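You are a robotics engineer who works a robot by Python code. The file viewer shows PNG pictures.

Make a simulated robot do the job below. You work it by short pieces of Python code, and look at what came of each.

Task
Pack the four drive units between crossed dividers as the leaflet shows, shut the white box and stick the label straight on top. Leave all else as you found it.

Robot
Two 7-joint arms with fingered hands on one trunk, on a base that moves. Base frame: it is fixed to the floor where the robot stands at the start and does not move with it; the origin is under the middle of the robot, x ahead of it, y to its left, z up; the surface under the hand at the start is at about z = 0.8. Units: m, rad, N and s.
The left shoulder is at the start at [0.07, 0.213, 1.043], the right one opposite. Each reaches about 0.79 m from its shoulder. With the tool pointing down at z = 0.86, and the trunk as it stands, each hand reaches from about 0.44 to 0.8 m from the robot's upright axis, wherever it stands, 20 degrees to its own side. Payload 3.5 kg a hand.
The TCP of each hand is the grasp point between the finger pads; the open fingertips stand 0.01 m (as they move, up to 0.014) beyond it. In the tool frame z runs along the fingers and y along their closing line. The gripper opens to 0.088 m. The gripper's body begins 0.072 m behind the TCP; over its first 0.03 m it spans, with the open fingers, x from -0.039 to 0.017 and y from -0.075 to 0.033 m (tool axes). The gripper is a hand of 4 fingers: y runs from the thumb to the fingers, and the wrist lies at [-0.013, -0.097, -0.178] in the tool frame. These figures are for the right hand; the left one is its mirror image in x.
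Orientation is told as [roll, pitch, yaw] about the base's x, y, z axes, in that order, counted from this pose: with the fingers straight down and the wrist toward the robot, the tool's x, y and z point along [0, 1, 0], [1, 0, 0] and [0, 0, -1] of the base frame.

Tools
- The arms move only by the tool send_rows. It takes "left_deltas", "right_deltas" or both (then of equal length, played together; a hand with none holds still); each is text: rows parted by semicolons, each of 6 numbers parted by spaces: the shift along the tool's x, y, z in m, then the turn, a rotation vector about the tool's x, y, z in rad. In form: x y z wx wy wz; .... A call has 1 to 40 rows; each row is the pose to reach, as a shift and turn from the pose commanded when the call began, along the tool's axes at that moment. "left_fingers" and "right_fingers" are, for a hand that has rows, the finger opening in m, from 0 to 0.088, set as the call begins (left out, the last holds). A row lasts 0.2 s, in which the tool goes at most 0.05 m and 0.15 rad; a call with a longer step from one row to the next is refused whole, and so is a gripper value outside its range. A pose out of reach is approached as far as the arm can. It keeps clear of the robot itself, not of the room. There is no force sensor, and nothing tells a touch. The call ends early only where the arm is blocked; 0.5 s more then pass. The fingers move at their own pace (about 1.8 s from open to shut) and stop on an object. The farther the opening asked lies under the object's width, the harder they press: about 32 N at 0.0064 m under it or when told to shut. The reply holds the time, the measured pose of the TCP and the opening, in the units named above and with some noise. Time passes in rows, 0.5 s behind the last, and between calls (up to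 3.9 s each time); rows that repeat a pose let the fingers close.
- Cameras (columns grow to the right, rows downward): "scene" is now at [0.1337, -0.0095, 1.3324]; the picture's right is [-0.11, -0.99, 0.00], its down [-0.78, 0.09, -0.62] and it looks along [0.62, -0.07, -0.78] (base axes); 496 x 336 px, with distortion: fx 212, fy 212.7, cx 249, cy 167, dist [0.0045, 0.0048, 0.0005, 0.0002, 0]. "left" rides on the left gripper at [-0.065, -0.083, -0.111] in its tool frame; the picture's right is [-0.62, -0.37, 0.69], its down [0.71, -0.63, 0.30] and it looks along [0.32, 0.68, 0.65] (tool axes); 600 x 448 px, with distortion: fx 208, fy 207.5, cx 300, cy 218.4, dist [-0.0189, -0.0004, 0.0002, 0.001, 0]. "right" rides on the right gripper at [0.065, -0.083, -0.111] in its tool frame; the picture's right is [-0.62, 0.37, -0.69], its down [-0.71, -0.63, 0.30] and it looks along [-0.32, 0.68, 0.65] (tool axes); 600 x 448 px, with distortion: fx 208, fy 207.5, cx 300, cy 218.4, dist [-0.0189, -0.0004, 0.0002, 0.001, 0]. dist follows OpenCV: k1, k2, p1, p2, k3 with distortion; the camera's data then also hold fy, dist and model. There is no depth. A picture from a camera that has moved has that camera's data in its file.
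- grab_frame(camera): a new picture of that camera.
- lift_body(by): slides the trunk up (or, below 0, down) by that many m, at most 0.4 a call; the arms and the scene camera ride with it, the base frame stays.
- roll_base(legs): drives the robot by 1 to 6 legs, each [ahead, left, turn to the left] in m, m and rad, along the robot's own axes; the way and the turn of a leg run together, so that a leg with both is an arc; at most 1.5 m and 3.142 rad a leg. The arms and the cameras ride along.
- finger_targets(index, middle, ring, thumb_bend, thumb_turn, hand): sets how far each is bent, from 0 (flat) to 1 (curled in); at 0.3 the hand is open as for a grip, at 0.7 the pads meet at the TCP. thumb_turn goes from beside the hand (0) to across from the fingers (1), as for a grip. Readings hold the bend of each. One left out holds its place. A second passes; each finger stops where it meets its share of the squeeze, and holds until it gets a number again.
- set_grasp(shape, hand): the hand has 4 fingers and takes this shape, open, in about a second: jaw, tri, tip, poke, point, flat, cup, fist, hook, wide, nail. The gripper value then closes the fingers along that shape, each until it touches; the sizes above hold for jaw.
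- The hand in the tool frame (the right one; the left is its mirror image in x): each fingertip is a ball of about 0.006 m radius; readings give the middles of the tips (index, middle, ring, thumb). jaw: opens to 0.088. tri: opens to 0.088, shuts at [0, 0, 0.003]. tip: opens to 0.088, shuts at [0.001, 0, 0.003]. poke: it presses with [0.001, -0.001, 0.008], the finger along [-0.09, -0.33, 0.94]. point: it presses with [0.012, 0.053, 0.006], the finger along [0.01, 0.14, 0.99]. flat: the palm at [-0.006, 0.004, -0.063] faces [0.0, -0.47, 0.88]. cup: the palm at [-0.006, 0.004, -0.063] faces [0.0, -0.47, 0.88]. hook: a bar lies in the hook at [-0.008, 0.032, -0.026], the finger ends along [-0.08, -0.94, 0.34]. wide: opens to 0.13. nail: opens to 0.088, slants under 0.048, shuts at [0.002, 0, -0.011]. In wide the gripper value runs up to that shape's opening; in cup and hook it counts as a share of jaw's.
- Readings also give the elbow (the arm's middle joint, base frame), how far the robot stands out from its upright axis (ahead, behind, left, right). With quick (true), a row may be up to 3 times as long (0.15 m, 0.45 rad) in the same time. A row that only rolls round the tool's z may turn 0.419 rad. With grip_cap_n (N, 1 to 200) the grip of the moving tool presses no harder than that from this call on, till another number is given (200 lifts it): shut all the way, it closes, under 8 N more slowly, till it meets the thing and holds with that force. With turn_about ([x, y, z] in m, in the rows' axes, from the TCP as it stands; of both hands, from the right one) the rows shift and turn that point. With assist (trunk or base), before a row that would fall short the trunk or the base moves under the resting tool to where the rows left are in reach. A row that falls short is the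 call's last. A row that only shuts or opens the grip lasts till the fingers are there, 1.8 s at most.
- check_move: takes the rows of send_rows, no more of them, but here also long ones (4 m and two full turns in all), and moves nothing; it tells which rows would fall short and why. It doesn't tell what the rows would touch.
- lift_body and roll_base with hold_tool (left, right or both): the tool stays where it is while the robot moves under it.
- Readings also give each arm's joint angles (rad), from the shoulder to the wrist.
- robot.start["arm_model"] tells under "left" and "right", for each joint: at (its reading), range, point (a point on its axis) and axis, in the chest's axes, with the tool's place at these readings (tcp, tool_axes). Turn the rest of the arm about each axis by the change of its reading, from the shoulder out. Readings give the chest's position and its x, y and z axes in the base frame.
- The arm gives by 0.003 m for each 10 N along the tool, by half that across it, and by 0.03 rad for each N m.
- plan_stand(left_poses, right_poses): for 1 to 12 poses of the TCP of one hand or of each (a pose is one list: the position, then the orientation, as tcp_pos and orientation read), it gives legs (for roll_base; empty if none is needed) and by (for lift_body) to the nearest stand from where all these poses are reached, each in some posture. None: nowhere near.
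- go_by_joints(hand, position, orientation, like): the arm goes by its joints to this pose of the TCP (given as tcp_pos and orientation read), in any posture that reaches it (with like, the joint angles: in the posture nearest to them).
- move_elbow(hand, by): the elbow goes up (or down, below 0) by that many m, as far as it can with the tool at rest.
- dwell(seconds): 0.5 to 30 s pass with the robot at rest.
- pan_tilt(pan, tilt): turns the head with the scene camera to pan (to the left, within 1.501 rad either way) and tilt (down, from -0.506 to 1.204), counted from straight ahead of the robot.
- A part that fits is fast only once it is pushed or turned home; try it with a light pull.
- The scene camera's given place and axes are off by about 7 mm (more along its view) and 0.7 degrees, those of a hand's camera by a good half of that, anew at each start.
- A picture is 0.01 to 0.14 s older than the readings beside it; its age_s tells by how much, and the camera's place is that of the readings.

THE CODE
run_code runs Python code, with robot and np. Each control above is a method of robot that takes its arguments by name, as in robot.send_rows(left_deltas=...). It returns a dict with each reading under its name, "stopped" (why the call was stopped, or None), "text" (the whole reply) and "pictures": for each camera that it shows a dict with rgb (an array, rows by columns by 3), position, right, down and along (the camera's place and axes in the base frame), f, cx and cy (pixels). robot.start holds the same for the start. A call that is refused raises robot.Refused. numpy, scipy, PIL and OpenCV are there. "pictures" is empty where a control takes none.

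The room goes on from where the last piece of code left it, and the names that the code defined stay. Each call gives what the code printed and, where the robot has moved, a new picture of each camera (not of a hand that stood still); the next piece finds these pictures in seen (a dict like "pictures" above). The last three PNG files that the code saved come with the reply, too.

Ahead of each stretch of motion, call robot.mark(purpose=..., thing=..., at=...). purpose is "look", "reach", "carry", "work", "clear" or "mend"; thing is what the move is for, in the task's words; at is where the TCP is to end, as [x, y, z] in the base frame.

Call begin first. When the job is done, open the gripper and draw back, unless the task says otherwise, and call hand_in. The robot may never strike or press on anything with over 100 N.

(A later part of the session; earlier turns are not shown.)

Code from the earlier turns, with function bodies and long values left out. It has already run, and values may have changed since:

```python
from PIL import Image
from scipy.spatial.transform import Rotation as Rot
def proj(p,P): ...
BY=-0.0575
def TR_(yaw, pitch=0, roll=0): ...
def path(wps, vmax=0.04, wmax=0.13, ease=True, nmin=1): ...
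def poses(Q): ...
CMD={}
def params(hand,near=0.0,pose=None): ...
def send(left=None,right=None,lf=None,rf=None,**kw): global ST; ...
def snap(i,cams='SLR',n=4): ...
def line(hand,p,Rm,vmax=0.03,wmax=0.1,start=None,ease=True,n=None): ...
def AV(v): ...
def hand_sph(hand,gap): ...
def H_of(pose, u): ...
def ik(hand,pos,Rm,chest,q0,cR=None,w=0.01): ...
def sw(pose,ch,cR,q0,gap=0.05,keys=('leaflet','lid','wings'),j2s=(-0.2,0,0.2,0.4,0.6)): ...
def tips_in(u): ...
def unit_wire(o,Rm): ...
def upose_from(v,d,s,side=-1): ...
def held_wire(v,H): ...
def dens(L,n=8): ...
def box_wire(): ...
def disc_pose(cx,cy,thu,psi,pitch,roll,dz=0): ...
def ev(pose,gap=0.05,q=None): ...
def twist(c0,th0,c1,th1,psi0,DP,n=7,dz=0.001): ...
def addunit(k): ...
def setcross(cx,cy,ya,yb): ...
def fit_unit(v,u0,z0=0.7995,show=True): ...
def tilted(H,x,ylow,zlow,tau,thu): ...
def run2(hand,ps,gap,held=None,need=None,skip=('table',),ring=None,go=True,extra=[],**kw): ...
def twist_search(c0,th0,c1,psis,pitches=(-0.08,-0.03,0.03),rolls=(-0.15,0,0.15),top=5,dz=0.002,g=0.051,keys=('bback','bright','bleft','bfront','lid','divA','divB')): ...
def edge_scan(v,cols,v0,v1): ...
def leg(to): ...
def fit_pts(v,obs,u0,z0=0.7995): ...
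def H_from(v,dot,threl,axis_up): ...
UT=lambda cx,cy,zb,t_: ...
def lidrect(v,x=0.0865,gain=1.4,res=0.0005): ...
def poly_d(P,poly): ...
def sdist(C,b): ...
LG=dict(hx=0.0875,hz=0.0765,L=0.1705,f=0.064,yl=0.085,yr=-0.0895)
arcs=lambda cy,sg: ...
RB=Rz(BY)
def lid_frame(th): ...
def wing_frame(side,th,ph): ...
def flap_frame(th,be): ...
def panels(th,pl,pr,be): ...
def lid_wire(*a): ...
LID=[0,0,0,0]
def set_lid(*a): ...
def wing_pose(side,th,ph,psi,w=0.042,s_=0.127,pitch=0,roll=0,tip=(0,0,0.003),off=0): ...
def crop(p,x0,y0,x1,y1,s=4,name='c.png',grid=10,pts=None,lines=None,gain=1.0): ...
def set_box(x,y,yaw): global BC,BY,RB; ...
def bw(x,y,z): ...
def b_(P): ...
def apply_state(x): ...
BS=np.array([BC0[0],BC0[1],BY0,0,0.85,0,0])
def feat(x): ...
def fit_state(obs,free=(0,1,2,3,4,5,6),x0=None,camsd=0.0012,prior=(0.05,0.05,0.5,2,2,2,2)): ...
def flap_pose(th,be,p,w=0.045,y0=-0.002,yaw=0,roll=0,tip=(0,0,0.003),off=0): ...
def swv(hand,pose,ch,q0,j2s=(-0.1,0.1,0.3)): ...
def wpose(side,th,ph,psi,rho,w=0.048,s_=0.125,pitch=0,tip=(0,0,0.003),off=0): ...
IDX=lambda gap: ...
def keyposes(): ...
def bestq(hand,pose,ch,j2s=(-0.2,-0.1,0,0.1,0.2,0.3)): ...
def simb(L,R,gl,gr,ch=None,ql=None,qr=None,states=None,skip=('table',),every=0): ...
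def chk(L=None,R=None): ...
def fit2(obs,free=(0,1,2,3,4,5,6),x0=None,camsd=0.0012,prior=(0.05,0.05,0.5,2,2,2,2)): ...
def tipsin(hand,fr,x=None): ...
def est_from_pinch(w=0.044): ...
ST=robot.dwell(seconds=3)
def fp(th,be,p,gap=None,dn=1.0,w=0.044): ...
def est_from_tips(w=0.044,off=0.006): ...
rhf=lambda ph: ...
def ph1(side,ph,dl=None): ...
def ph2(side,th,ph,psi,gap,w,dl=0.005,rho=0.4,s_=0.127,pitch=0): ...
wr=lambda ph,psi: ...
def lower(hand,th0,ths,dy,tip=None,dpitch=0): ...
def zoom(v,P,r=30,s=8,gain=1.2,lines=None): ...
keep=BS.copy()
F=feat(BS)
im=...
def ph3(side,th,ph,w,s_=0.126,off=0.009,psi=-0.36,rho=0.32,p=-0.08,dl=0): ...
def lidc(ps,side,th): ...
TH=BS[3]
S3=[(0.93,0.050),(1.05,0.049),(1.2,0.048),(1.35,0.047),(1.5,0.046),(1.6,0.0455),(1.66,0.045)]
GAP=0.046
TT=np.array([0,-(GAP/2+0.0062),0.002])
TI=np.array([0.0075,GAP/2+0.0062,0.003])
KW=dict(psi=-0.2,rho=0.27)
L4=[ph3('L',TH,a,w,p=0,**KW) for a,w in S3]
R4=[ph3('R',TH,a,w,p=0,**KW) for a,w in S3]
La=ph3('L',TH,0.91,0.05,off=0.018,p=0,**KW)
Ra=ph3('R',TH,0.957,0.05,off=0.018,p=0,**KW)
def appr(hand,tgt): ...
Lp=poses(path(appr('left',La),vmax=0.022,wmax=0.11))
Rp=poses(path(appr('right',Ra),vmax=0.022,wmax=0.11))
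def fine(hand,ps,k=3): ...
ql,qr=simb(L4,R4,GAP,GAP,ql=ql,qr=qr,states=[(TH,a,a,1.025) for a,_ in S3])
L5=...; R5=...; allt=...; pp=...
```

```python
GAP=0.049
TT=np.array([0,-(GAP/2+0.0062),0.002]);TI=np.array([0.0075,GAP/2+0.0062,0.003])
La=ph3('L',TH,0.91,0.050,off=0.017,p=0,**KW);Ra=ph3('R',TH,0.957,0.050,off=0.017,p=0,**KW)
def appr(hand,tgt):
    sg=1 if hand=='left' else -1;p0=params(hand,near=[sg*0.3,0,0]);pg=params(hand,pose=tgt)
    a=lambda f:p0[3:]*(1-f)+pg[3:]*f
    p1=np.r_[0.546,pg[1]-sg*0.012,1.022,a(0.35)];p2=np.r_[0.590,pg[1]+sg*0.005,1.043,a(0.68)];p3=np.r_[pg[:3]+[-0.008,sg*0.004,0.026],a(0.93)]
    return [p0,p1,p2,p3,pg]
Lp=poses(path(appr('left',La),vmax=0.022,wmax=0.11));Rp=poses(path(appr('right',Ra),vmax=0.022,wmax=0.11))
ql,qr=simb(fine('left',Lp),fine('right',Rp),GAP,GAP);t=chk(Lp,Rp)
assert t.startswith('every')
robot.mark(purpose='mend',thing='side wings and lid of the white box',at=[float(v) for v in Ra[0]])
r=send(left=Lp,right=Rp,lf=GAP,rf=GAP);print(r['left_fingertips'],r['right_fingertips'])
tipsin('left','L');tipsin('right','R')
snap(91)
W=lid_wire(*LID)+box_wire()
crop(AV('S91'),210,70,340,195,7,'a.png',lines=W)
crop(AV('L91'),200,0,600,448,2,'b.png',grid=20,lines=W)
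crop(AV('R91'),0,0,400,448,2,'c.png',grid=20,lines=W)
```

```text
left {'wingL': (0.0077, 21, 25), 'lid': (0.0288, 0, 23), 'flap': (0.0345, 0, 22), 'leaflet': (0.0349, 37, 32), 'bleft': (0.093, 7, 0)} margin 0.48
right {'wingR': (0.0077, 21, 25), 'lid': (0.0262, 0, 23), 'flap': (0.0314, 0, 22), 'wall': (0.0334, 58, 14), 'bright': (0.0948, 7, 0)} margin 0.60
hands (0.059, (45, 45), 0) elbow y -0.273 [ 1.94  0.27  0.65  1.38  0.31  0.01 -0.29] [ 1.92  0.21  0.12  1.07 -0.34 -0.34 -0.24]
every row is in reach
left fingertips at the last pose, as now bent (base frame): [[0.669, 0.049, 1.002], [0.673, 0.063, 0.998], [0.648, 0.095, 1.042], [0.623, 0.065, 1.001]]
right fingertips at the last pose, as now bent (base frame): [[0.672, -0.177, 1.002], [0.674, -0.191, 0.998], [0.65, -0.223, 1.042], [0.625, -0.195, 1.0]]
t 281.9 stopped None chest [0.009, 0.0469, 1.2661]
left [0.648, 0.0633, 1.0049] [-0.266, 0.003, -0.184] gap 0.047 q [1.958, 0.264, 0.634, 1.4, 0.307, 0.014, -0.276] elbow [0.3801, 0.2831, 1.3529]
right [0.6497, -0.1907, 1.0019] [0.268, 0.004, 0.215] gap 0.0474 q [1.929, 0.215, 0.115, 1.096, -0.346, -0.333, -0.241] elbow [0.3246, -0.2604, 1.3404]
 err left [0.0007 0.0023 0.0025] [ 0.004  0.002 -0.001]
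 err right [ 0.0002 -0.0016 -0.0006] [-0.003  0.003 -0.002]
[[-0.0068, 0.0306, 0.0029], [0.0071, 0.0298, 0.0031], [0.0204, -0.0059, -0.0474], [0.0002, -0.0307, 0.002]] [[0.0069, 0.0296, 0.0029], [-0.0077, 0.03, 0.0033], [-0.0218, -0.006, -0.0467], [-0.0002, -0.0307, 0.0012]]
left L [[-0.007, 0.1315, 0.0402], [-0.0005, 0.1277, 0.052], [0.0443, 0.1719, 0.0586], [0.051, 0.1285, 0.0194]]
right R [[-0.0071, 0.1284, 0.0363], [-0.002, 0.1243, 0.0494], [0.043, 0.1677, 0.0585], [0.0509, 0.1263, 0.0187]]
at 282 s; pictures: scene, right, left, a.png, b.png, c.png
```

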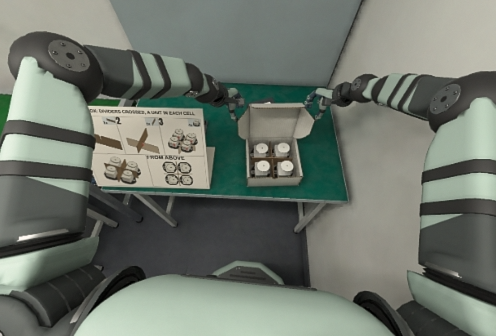

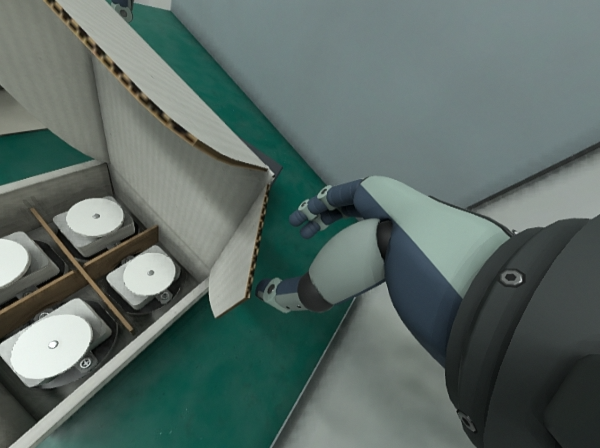

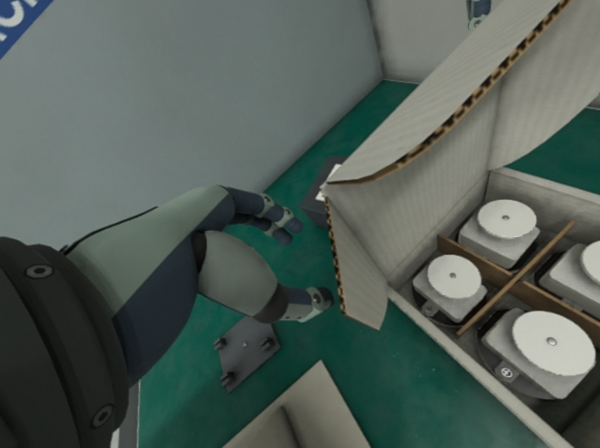

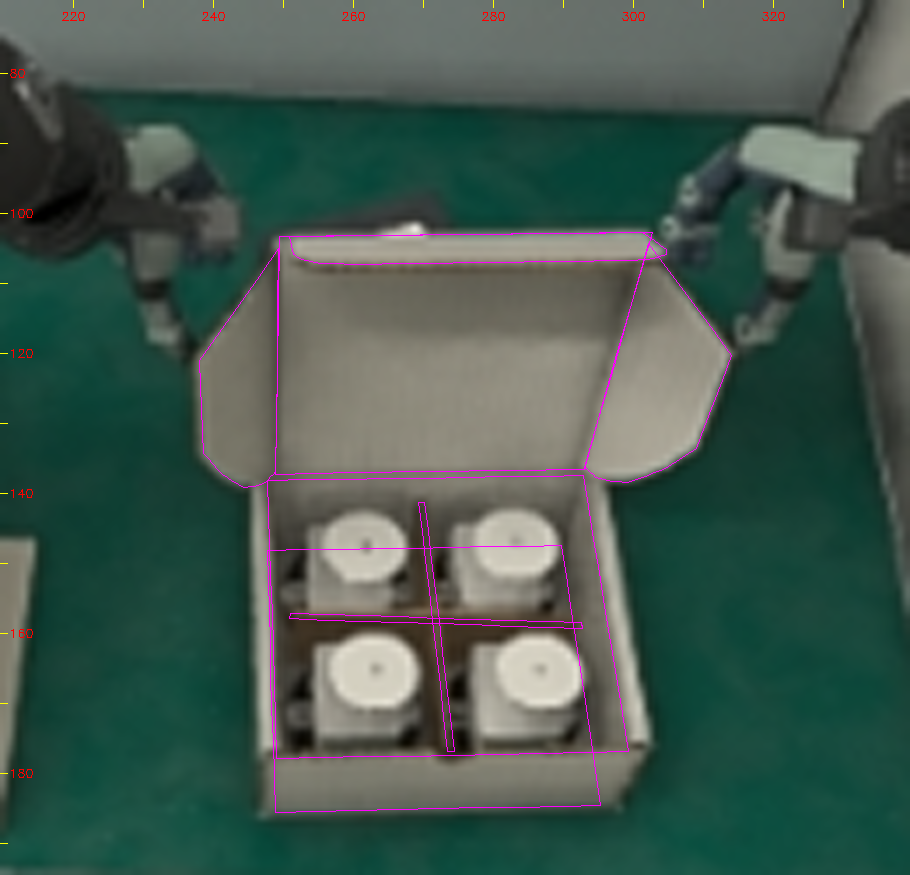

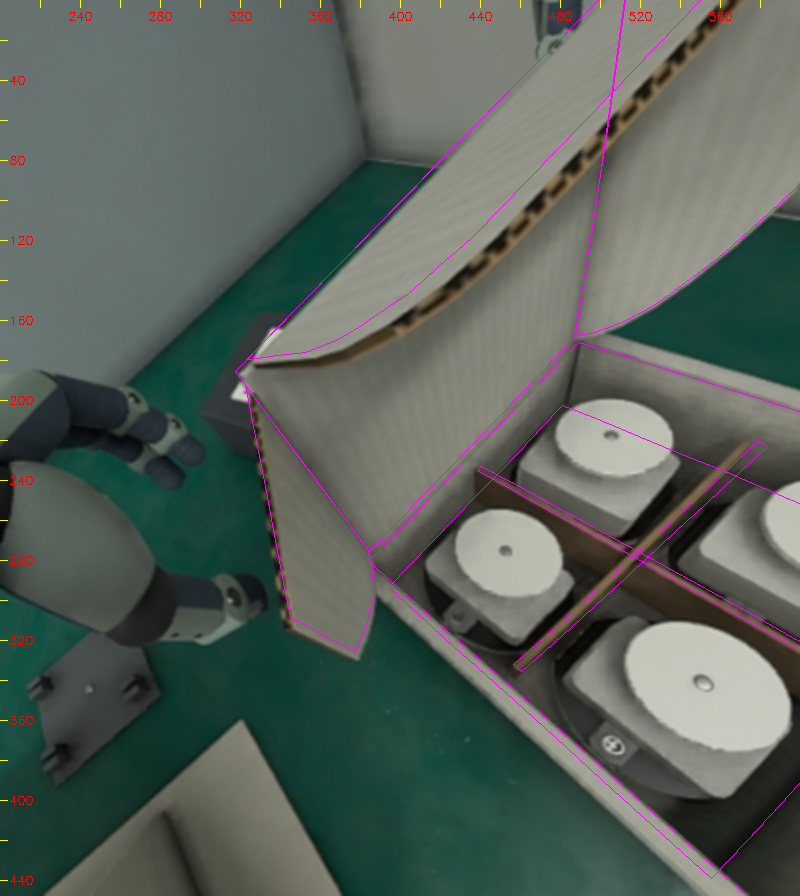

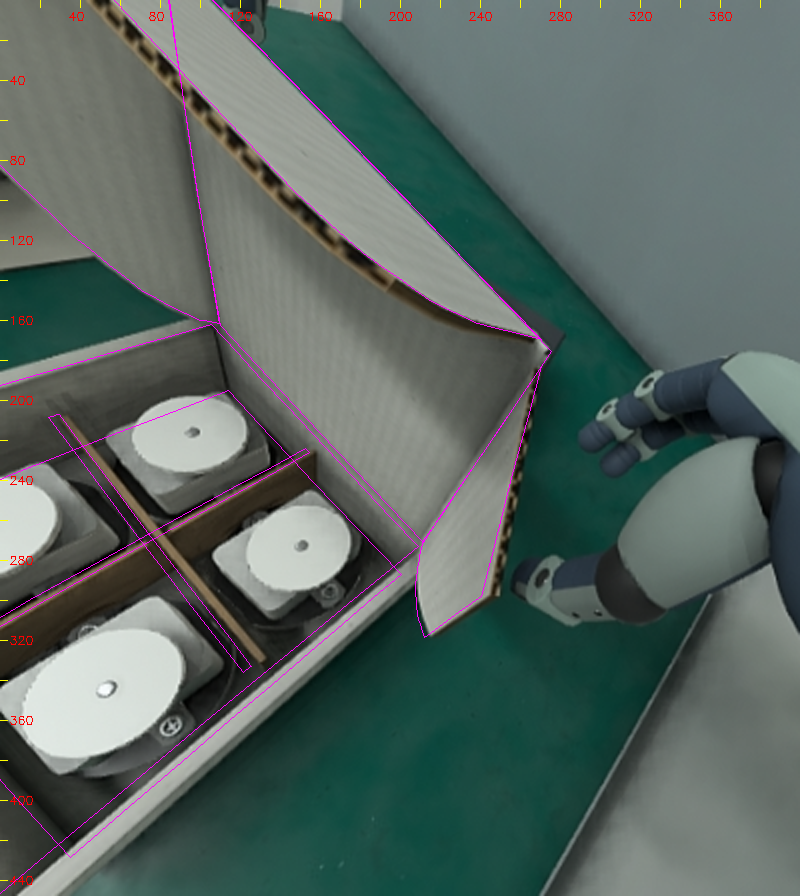

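```python
S3=[(0.96,0.050,0),(1.08,0.049,0.0005),(1.22,0.048,0.001),(1.37,0.047,0.0015),(1.51,0.046,0.002),(1.61,0.0455,0.002),(1.66,0.045,0.002)]
L4=[ph3('L',TH,a,w,off=0.0095,p=0,dl=d,**KW) for a,w,d in S3];R4=[ph3('R',TH,a,w,off=0.0095,p=0,dl=d,**KW) for a,w,d in S3]
t=chk(L4,R4);assert t.startswith('every')
robot.mark(purpose='work',thing='side wings of the white box lid',at=[float(v) for v in R4[-1][0]])
r=send(left=L4,right=R4);print(r['left_fingertips'],r['right_fingertips'])
x=np.array(BS);x[4]=x[5]=1.66;apply_state(x);tipsin('left','L');tipsin('right','R');tipsin('left','lid');tipsin('right','lid')
snap(92)
W=lid_wire(*LID)+box_wire()
crop(AV('S92'),210,70,340,195,7,'a.png',lines=W)
crop(AV('L92'),200,0,600,448,2,'b.png',grid=20,lines=W)
crop(AV('R92'),0,0,400,448,2,'c.png',grid=20,lines=W)
```

```text
every row is in reach
left fingertips at the last pose, as now bent (base frame): [[0.66, 0.007, 1.002], [0.663, 0.021, 0.998], [0.632, 0.054, 1.043], [0.602, 0.025, 1.001]]
right fingertips at the last pose, as now bent (base frame): [[0.662, -0.137, 1.002], [0.665, -0.151, 0.998], [0.635, -0.184, 1.043], [0.604, -0.157, 1.001]]
t 283.6 stopped None chest [0.0093, 0.0466, 1.2651]
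left [0.6334, 0.0209, 1.0039] [-0.266, 0.005, -0.186] gap 0.0498 q [1.944, 0.192, 0.705, 1.41, 0.384, 0.061, -0.222] elbow [0.378, 0.2585, 1.3515]
right [0.6345, -0.1518, 1.0035] [0.266, 0.004, 0.215] gap 0.0496 q [1.998, 0.152, 0.127, 1.253, -0.3, -0.227, -0.218] elbow [0.3221, -0.2407, 1.363]
 err left [0.002  0.0008 0.0009] [ 0.005  0.004 -0.003]
 err right [ 0.0002 -0.0017  0.0005] [-0.005  0.003 -0.002]
[[-0.0068, 0.0306, 0.0029], [0.0071, 0.0298, 0.0031], [0.0204, -0.0059, -0.0474], [0.0012, -0.0325, 0.0032]] [[0.0069, 0.0296, 0.0029], [-0.0077, 0.03, 0.0033], [-0.0218, -0.006, -0.0467], [-0.0006, -0.0322, 0.0028]]
left L [[-0.0135, 0.1299, -0.016], [-0.0167, 0.1261, -0.0029], [0.0114, 0.1704, 0.0324], [0.0446, 0.1256, 0.0095]]
right R [[-0.0109, 0.1294, -0.0146], [-0.0154, 0.1253, -0.0013], [0.013, 0.1689, 0.0347], [0.0462, 0.1256, 0.0099]]
left lid [[0.0703, 0.1299, 0.0149], [0.0836, 0.1261, 0.0169], [0.1163, 0.1704, -0.0142], [0.0905, 0.1256, -0.0452]]
right lid [[-0.076, 0.1294, 0.0122], [-0.0896, 0.1253, 0.0155], [-0.1229, 0.1689, -0.016], [-0.0952, 0.1256, -0.0469]]
at 284 s; pictures: scene, right, left, a.png, b.png, c.png
```

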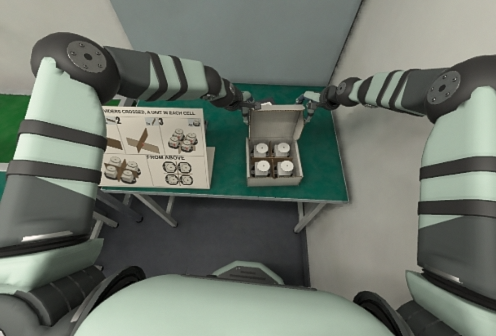

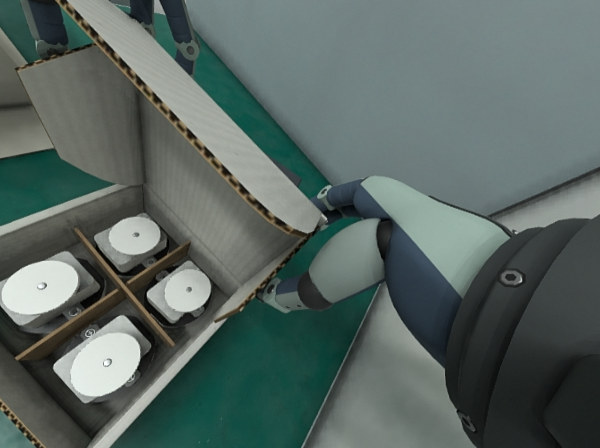

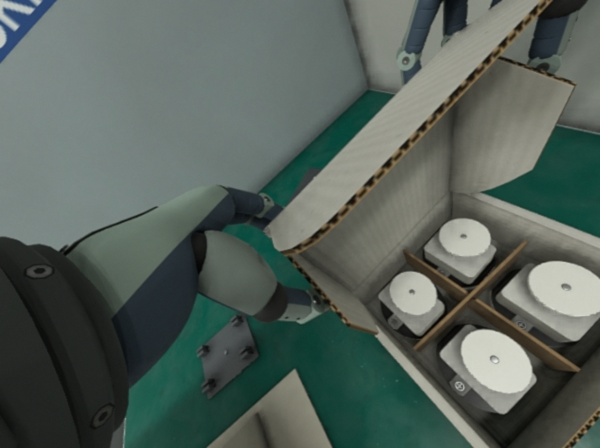

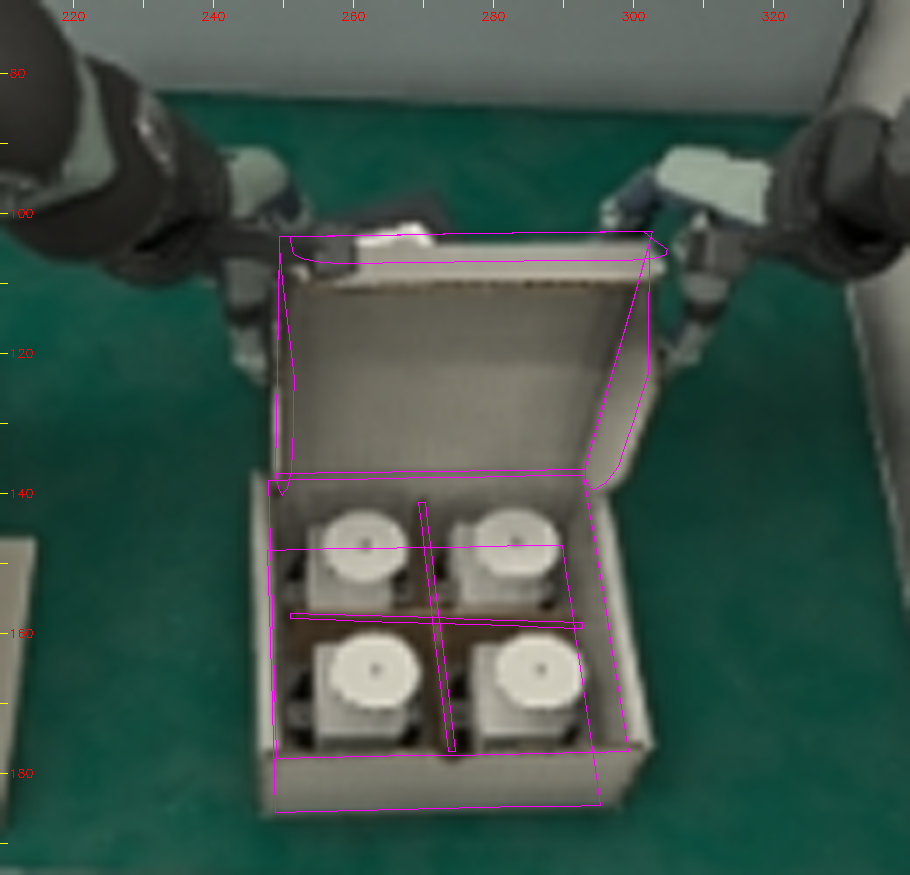

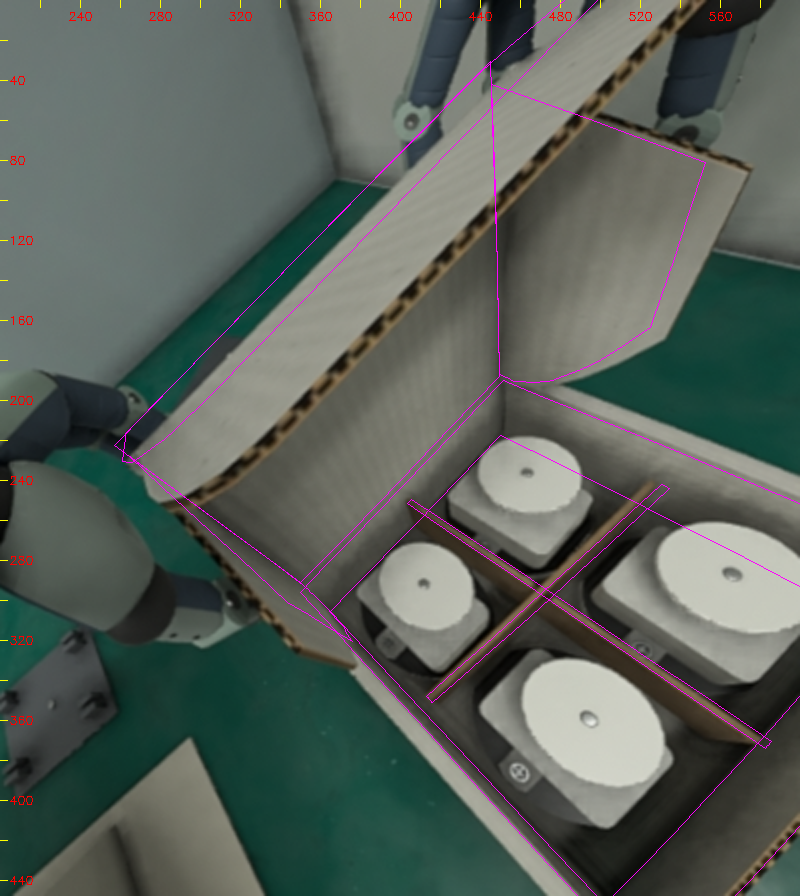

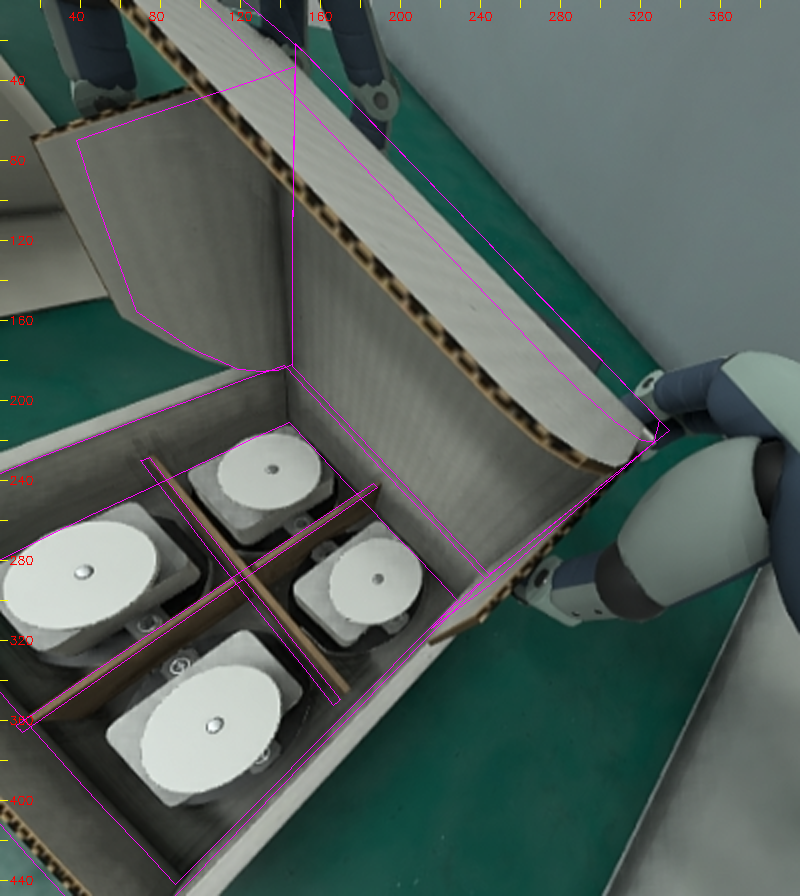

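```python
ob={'S92':{'RL':(261.8,147.4),'RR':(283.2,146.9),'FL':(263.2,165.2),'FR':(286.7,165.2),'ftop':[(265,110.3),(295,109.7)]},
 'L92':{'RL':(411.7,291.3),'RR':(463.3,235.7),'FL':(494.3,359),'FR':(566,286.7),'tipR':(574.5,85),'lowR':(532.5,169),'ftop':[(380,171),(500,50)],'tipL':(351,324),'lowL':(379,332)},
 'R92':{'RL':(135.8,234),'RR':(188.6,289.2),'FL':(41.6,285.7),'FR':(107,362.3),'tipL':(17,70),'lowL':(61.5,158),'ftop':[(100,40),(230,176)],'lowR':(214.5,320)}}
x=np.array(BS);x[3]=0.02;x[4]=x[5]=1.6
x=fit2(ob,x0=x);apply_state(x);tipsin('left','L');tipsin('right','R');tipsin('left','lid');tipsin('right','lid')
```

```text
state [ 0.5568 -0.0642  0.0175  0.0218  1.5846  1.6291  1.0214] sd [0.001  0.0008 0.0031 0.0032 0.0119 0.0145 0.0096]
  S92 [0.0002 0.0001 0.0004] {'RL': [-0.1, 0.1], 'RR': [0.1, -0.1], 'FL': [0.0, -0.0], 'FR': [0.0, -0.2], 'ftop': [-0.1, -0.3]}
  L92 [-0.0013  0.0004 -0.0001] {'RL': [0.1, 0.7], 'RR': [0.2, 0.3], 'FL': [0.4, 0.8], 'FR': [-0.4, -0.8], 'tipR': [-0.0, 1.6], 'lowR': [0.9, -1.6], 'ftop': [-0.3, 1.2], 'tipL': [0.1, -0.6], 'lowL': [-1.2, -0.2]}
  R92 [ 0.0008 -0.0005  0.0007] {'RL': [0.0, 0.2], 'RR': [0.5, -0.2], 'FL': [-0.6, 0.2], 'FR': [1.4, -0.4], 'tipL': [0.3, 0.9], 'lowL': [-1.4, -2.3], 'ftop': [0.3, -0.1], 'lowR': [-1.1, 0.3]}
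left L [[-0.0217, 0.1288, -0.0149], [-0.0237, 0.1249, -0.0017], [0.0043, 0.1709, 0.0315], [0.0383, 0.128, 0.0062]]
right R [[-0.0182, 0.1285, -0.0148], [-0.0221, 0.1242, -0.0013], [0.0048, 0.1695, 0.0336], [0.0397, 0.1282, 0.0079]]
left lid [[0.0704, 0.1288, 0.0219], [0.0837, 0.1249, 0.0237], [0.1164, 0.1709, -0.0047], [0.0907, 0.128, -0.0384]]
right lid [[-0.0758, 0.1285, 0.0191], [-0.0895, 0.1242, 0.0221], [-0.1227, 0.1695, -0.0068], [-0.0951, 0.1282, -0.0401]]
at 284 s; pictures: none, as the robot has not moved
```

```python
TIP={h:np.array(ST[h+'_fingertips']) for h in('left','right')}
def ph5(side,th,p,yo,nb=0.009,s_=0.128,psi=-0.2,rho=0.27):
    h='left' if side=='L' else 'right';sg=1 if side=='L' else -1;o,s,y,n=lid_frame(th)
    Rm=Rot.from_rotvec(-RB[:,1]*p).as_matrix()@TR_(BY+sg*psi,0,-sg*rho);ti=Rm@TIP[h][0];tt=Rm@TIP[h][3]
    yc=(LG['yl'] if sg>0 else LG['yr'])+sg*yo
    return o+y*(yc-tt@y)+s*(s_-tt@s)+n*(-nb-ti@n),Rm
for side,h in(('L','left'),('R','right')):
    print(side,ph5(side,BS[3],0,0.0,nb=0.02)[0]-CMD[h][0])
pp=lambda t:float(np.interp(t,[0.0,1.05],[0,0.33]))
YO={'L':0.0005,'R':0.0005}
def seq(ts,nbs=None): return [[ph5(k,t,pp(t),YO[k],nb=0.009 if nbs is None else nbs[i]) for i,t in enumerate(ts)] for k in 'LR']
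ts=[0.022,0.04,0.10,0.19,0.29,0.38,0.44];nbs=[0.018,0.012,0.009,0.009,0.009,0.009,0.009]
L5,R5=seq(ts,nbs)
allt=np.linspace(0.1,1.05,8);La_,Ra_=seq(allt)
simb(La_,Ra_,0.049,0.049,states=[(t,1.69,1.69,1.025) for t in allt])
for t,ps in zip(allt,Ra_):
    C,rad=hand_sph('right',0.049);C=ps[0]+C@ps[1].T;P=panels(t,1.69,1.69,1.025)
    o,u,s,out=wing_frame('R',t,1.69)
    print(round(t,2),{k:(round(float((sdist(C[22:],P[k])-rad[22:]).min()),4)) for k in('lid','flap','wingR')},'thumb w %.3f'%((ps[0]+ps[1]@TIP['right'][3]-o)@u))
t=chk(L5,R5);assert t.startswith('every')
```

```text
L [ 0.0001 -0.0048  0.001 ]
R [0.0011 0.004  0.0004]
left {'wingL': (-0.0045, 21, 7), 'lid': (0.0009, 7, 7), 'flap': (0.0038, 5, 0), 'bleft': (0.0291, 21, 7), 'uFL': (0.0368, 21, 7)} margin 0.52
right {'wingR': (-0.004, 21, 7), 'lid': (0.0016, 7, 7), 'flap': (0.0046, 5, 0), 'bright': (0.0293, 21, 7), 'wall': (0.0309, 58, 7)} margin 0.56
hands (0.101, (45, 45), 0) elbow y -0.277 [ 1.78  0.12  0.56  1.81  0.2   0.92 -0.23] [ 1.85  0.26  0.05  1.71 -0.64  0.54 -0.72]
0.1 {'lid': 0.0113, 'flap': 0.0072, 'wingR': -0.0001} thumb w 0.050
0.24 {'lid': 0.008, 'flap': 0.0069, 'wingR': -0.0002} thumb w 0.049
0.37 {'lid': 0.007, 'flap': 0.0069, 'wingR': -0.0004} thumb w 0.048
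0.51 {'lid': 0.0089, 'flap': 0.0069, 'wingR': -0.0007} thumb w 0.047
0.64 {'lid': 0.0085, 'flap': 0.0069, 'wingR': -0.001} thumb w 0.045
0.78 {'lid': 0.0042, 'flap': 0.0069, 'wingR': -0.0014} thumb w 0.043
0.91 {'lid': 0.0026, 'flap': 0.0069, 'wingR': -0.0018} thumb w 0.040
1.05 {'lid': 0.0017, 'flap': 0.0071, 'wingR': -0.0023} thumb w 0.036
every row is in reach
left fingertips at the last pose, as now bent (base frame): [[0.604, 0.002, 0.979], [0.606, 0.015, 0.976], [0.57, 0.048, 1.016], [0.545, 0.021, 0.969]]
right fingertips at the last pose, as now bent (base frame): [[0.606, -0.134, 0.979], [0.61, -0.148, 0.975], [0.574, -0.181, 1.015], [0.548, -0.155, 0.969]]
at 284 s; pictures: scene
```

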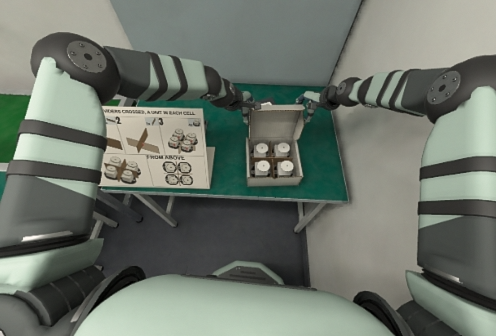

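```python
robot.mark(purpose='work',thing='lid of the white box',at=[float(v) for v in R5[-1][0]])
r=send(left=L5,right=R5);print(r['left_fingertips'],r['right_fingertips'])
x=np.array(BS);x[3]=0.44;x[4]=x[5]=1.69;apply_state(x);tipsin('left','L');tipsin('right','R');tipsin('left','lid');tipsin('right','lid')
snap(93)
W=lid_wire(*LID)+box_wire()
crop(AV('S93'),210,90,340,205,7,'a.png',lines=W)
crop(AV('L93'),200,0,600,448,2,'b.png',grid=20,lines=W)
crop(AV('R93'),0,0,400,448,2,'c.png',grid=20,lines=W)
```

```text
t 285.7 stopped None chest [0.0088, 0.0467, 1.2651]
left [0.5752, 0.0145, 0.9754] [-0.246, -0.128, -0.186] gap 0.0515 q [1.948, 0.206, 0.675, 1.728, 0.351, 0.473, -0.166] elbow [0.3787, 0.2644, 1.3523]
right [0.578, -0.149, 0.9762] [0.245, -0.132, 0.22] gap 0.0483 q [2.059, 0.202, 0.077, 1.628, -0.387, 0.176, -0.403] elbow [0.3104, -0.2553, 1.3765]
 err left [ 0.0004 -0.0003 -0.0007] [-0.002  0.008 -0.002]
 err right [-0.0006 -0.0014  0.0002] [0.002 0.004 0.001]
[[-0.0068, 0.0306, 0.0029], [0.0071, 0.0298, 0.0031], [0.0204, -0.0059, -0.0474], [-0.0015, -0.0317, 0.0028]] [[0.0076, 0.0315, 0.0031], [-0.0077, 0.03, 0.0033], [-0.0218, -0.006, -0.0467], [0.0013, -0.0309, 0.0013]]
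left L [[-0.0066, 0.1114, -0.0209], [-0.0088, 0.1071, -0.0078], [0.0018, 0.1591, 0.0267], [0.0485, 0.1284, 0.0034]]
right R [[-0.0078, 0.1121, -0.0197], [-0.0096, 0.1075, -0.0051], [0.0014, 0.1588, 0.0301], [0.0466, 0.1301, 0.0058]]
left lid [[0.0651, 0.1114, 0.009], [0.0783, 0.1071, 0.0096], [0.1113, 0.1591, -0.0049], [0.0826, 0.1284, -0.0485]]
right lid [[-0.0709, 0.1121, 0.0101], [-0.0855, 0.1075, 0.0102], [-0.1192, 0.1588, -0.005], [-0.0897, 0.1301, -0.047]]
at 286 s; pictures: scene, right, left, a.png, b.png, c.png
```

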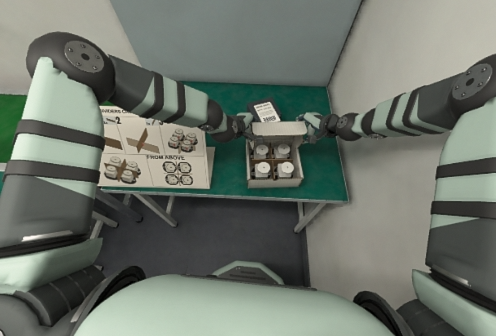

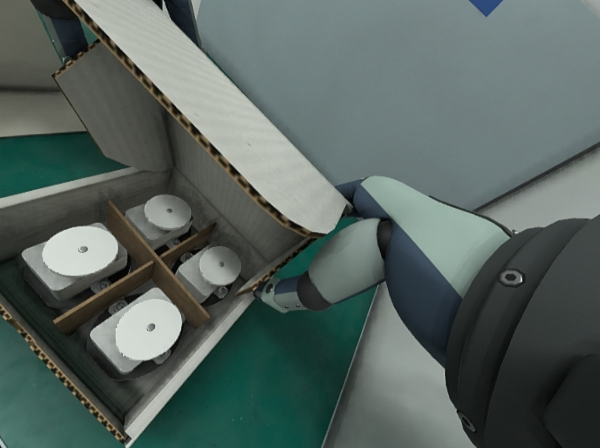

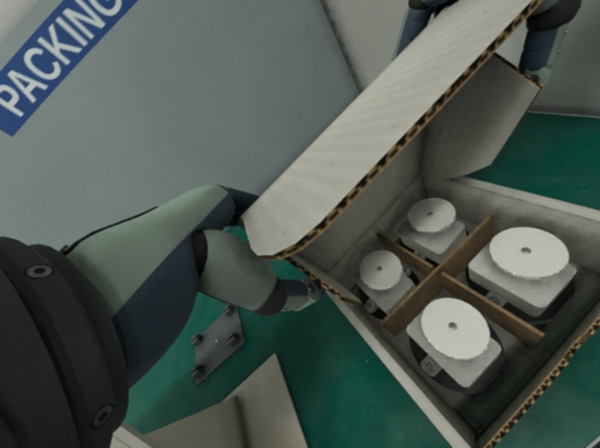

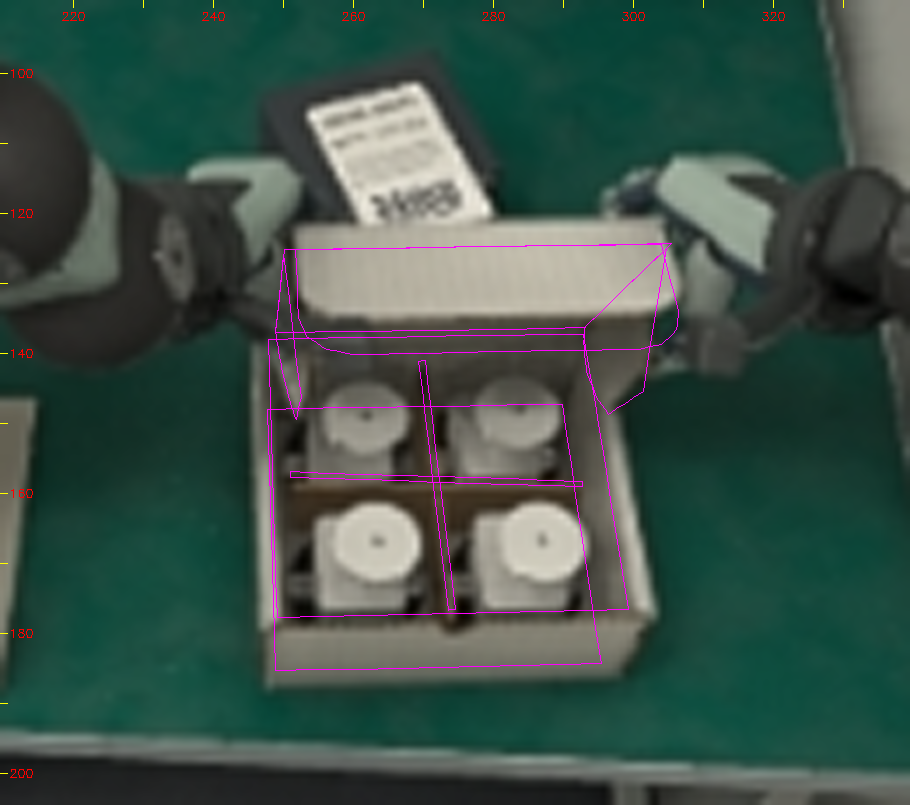

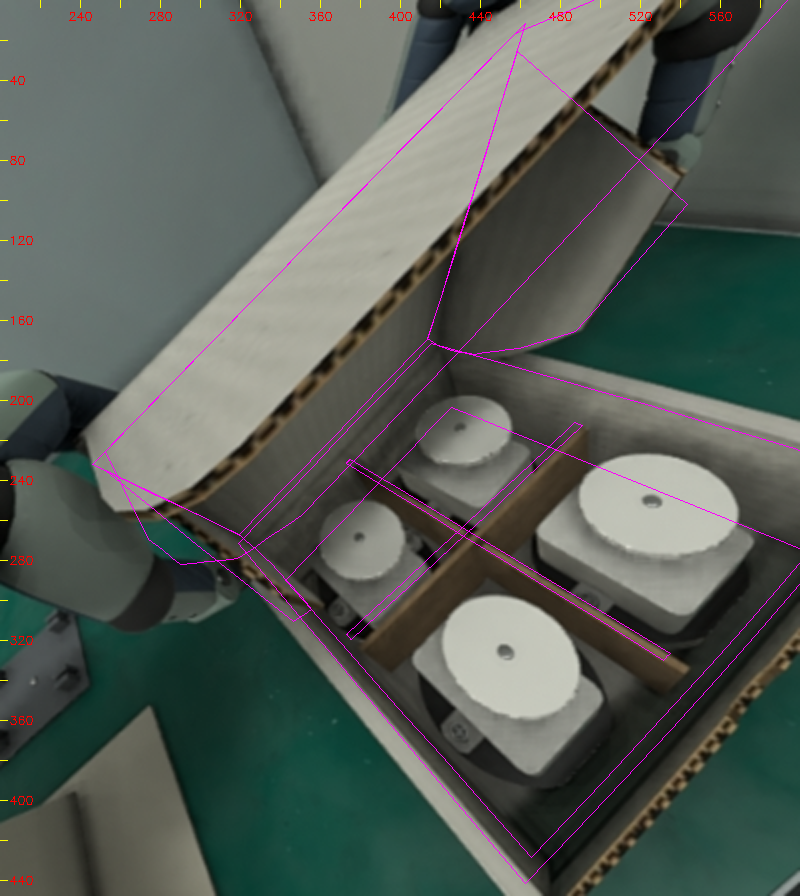

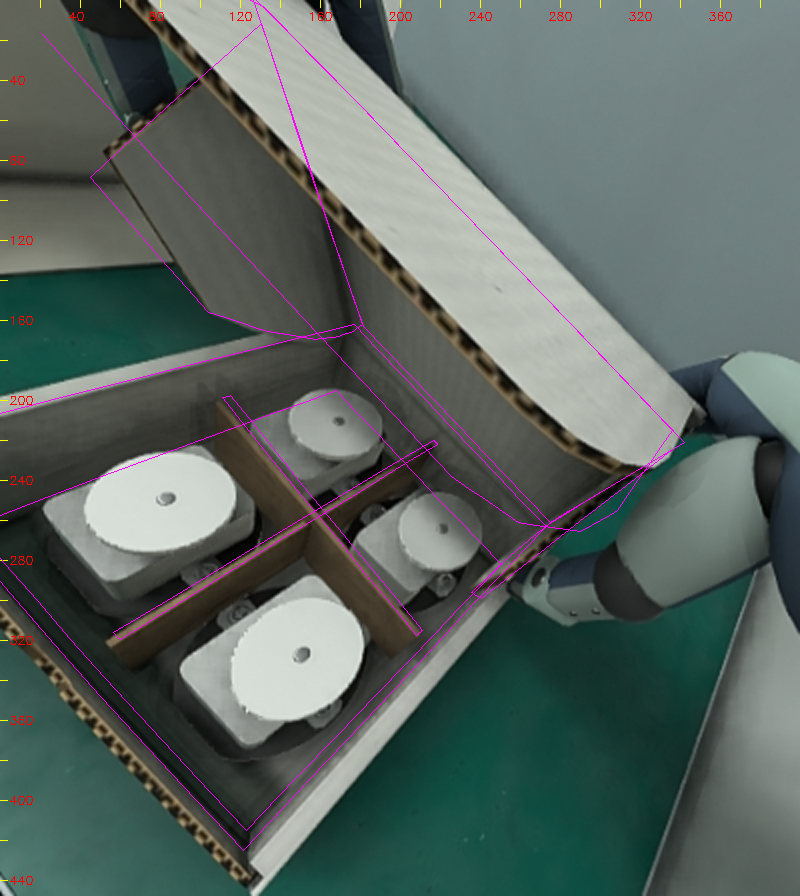

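```python
ob={'S93':{'RL':(262.0,148.9),'FL':(263.4,166.8),'FR':(287.0,166.7),'ftop':[(265,135.1),(295,134.4)],'cFR':(303.2,177.3)},
 'L93':{'RL':(379,268.2),'RR':(429.8,213.2),'FL':(452.7,325.5),'FR':(525.8,250.3),'tipR':(541.5,88),'lowR':(490,165),'ftop':[(380,172),(500,38)],'lowL':(358,304)},
 'R93':{'RL':(169.3,210.3),'RR':(221.3,264),'FL':(83,249),'FR':(150.8,327.2),'tipL':(52,76),'lowL':(102.5,155.5),'ftop':[(100,41),(230,175)],'cFR':(127.5,446)}}
x=np.array(BS);x[0]-=0.007;x[3]=0.35
x=fit2(ob,x0=x);apply_state(x);tipsin('left','L');tipsin('right','R');tipsin('left','lid');tipsin('right','lid')
```

```text
state [ 0.5504 -0.0648  0.0226  0.3552  1.7179  1.726   1.0271] sd [0.0011 0.0008 0.0032 0.0043 0.0143 0.019  0.0158]
  S93 [0.0007 0.0002 0.0005] {'RL': [-0.2, -0.2], 'FL': [0.0, -0.3], 'FR': [0.0, -0.5], 'ftop': [-0.4, -0.4], 'cFR': [0.2, 0.5]}
  L93 [-0.0024  0.0002 -0.0003] {'RL': [0.3, -0.0], 'RR': [0.3, -0.3], 'FL': [0.2, 0.4], 'FR': [-0.4, -1.3], 'tipR': [-0.6, 0.9], 'lowR': [1.5, -2.9], 'ftop': [1.3, -2.8], 'lowL': [-0.2, 0.6]}
  R93 [ 0.0005 -0.0004 -0.001 ] {'RL': [-1.0, -0.3], 'RR': [-0.5, -0.4], 'FL': [-1.7, -0.3], 'FR': [0.5, -1.3], 'tipL': [0.2, 1.3], 'lowL': [0.2, -2.7], 'ftop': [0.7, -0.3], 'cFR': [0.3, 4.5]}
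left L [[-0.0029, 0.1095, -0.0204], [-0.0058, 0.1052, -0.0075], [0.0079, 0.1557, 0.0281], [0.0526, 0.1215, 0.0058]]
right R [[-0.0032, 0.1104, -0.0195], [-0.0058, 0.106, -0.0051], [0.0084, 0.1559, 0.031], [0.0517, 0.1236, 0.0079]]
left lid [[0.0652, 0.1095, 0.0058], [0.0784, 0.1052, 0.0069], [0.1116, 0.1557, -0.0119], [0.0831, 0.1215, -0.0529]]
right lid [[-0.0707, 0.1104, 0.0061], [-0.0854, 0.106, 0.0066], [-0.1189, 0.1559, -0.0131], [-0.0893, 0.1236, -0.0523]]
at 286 s; pictures: none, as the robot has not moved
```

```python
TIP={h:np.array(ST[h+'_fingertips']) for h in('left','right')}
pp=lambda t:float(np.interp(t,[0.355,1.05],[0.138,0.33]))
yo=lambda t:float(np.interp(t,[0.355,0.65,1.05],[-0.0008,0.0012,0.0062]))
sf=lambda t:float(np.interp(t,[0.355,1.05],[0.1225,0.128]))
def seq(ts): return [[ph5(k,t,pp(t),yo(t)+(-0.0008 if k=='R' else 0),nb=0.006,s_=sf(t)) for t in ts] for k in 'LR']
print([ (a[0][0]-CMD[h][0]).round(4) for a,h in zip(seq([0.355]),('left','right'))])
ts=[0.40,0.48,0.58,0.68,0.78,0.88,0.97,1.03]
L5,R5=seq(ts)
simb(L5,R5,0.049,0.049,states=[(t,1.65,1.65,1.025) for t in ts])
t=chk(L5,R5);assert t.startswith('every')
robot.mark(purpose='work',thing='lid of the white box',at=[float(v) for v in R5[-1][0]])
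r=send(left=L5,right=R5);print(r['left_fingertips'],r['right_fingertips'])
x=np.array(BS);x[3]=1.03;x[4]=x[5]=1.6;apply_state(x);tipsin('left','L');tipsin('right','R');tipsin('left','lid');tipsin('right','lid')
snap(94)
W=lid_wire(*LID)+box_wire()
crop(AV('S94'),210,90,340,205,7,'a.png',lines=W)
crop(AV('L94'),200,0,600,448,2,'b.png',grid=20,lines=W)
crop(AV('R94'),0,0,400,448,2,'c.png',grid=20,lines=W)
```

```text
[array([0.    , 0.001 , 0.0005]), array([-0.0004,  0.0001, -0.0008])]
left {'wingL': (-0.0031, 21, 0), 'lid': (-0.0017, 0, 6), 'flap': (0.005, 29, 0), 'bleft': (0.0279, 21, 7), 'uFL': (0.0393, 21, 7)} margin 0.53
right {'wingR': (-0.0042, 21, 0), 'lid': (-0.0023, 0, 7), 'flap': (0.0029, 29, 0), 'wall': (0.0252, 58, 7), 'bright': (0.0272, 21, 7)} margin 0.61
hands (0.103, (45, 45), 0) elbow y -0.282 [ 1.79  0.13  0.55  1.84  0.19  0.94 -0.22] [ 1.85  0.28  0.03  1.72 -0.66  0.53 -0.75]
every row is in reach
left fingertips at the last pose, as now bent (base frame): [[0.557, 0.01, 0.923], [0.559, 0.024, 0.921], [0.522, 0.055, 0.957], [0.518, 0.026, 0.909]]
right fingertips at the last pose, as now bent (base frame): [[0.565, -0.142, 0.924], [0.569, -0.156, 0.921], [0.527, -0.189, 0.954], [0.509, -0.161, 0.904]]
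t 288.2 stopped None chest [0.0089, 0.0463, 1.2646]
left [0.535, 0.0216, 0.9172] [-0.203, -0.311, -0.189] gap 0.0408 q [1.794, 0.133, 0.557, 1.85, 0.201, 0.944, -0.216] elbow [0.3872, 0.2461, 1.3048]
right [0.5377, -0.1564, 0.9186] [0.209, -0.322, 0.233] gap 0.0355 q [1.859, 0.286, 0.03, 1.733, -0.675, 0.532, -0.763] elbow [0.3181, -0.2839, 1.3194]
 err left [ 0.0004 -0.0001  0.0004] [ 0.002  0.007 -0.001]
 err right [-0.001  -0.0013  0.0026] [ 0.006 -0.003  0.002]
[[-0.008, 0.0272, 0.0041], [0.0071, 0.0273, 0.0024], [0.0204, -0.0059, -0.0474], [-0.0002, -0.0282, 0.0032]] [[0.0064, 0.0227, 0.0032], [-0.0072, 0.0229, 0.0032], [-0.0209, -0.0042, -0.0515], [-0.0027, -0.0242, 0.0023]]
left L [[-0.0028, 0.0914, -0.0124], [-0.004, 0.0876, 0.0022], [-0.0133, 0.1391, 0.0341], [0.0374, 0.1249, 0.0074]]
right R [[-0.0008, 0.0964, -0.0096], [-0.0009, 0.0918, 0.0032], [-0.0174, 0.1427, 0.0356], [0.0335, 0.1237, 0.0095]]
left lid [[0.0726, 0.0914, 0.0031], [0.0873, 0.0876, 0.0039], [0.1195, 0.1391, 0.0123], [0.0913, 0.1249, -0.0376]]
right lid [[-0.0799, 0.0964, 0.0011], [-0.0927, 0.0918, 0.0008], [-0.1256, 0.1427, 0.0163], [-0.098, 0.1237, -0.0337]]
at 288 s; pictures: scene, right, left, a.png, b.png, c.png
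```

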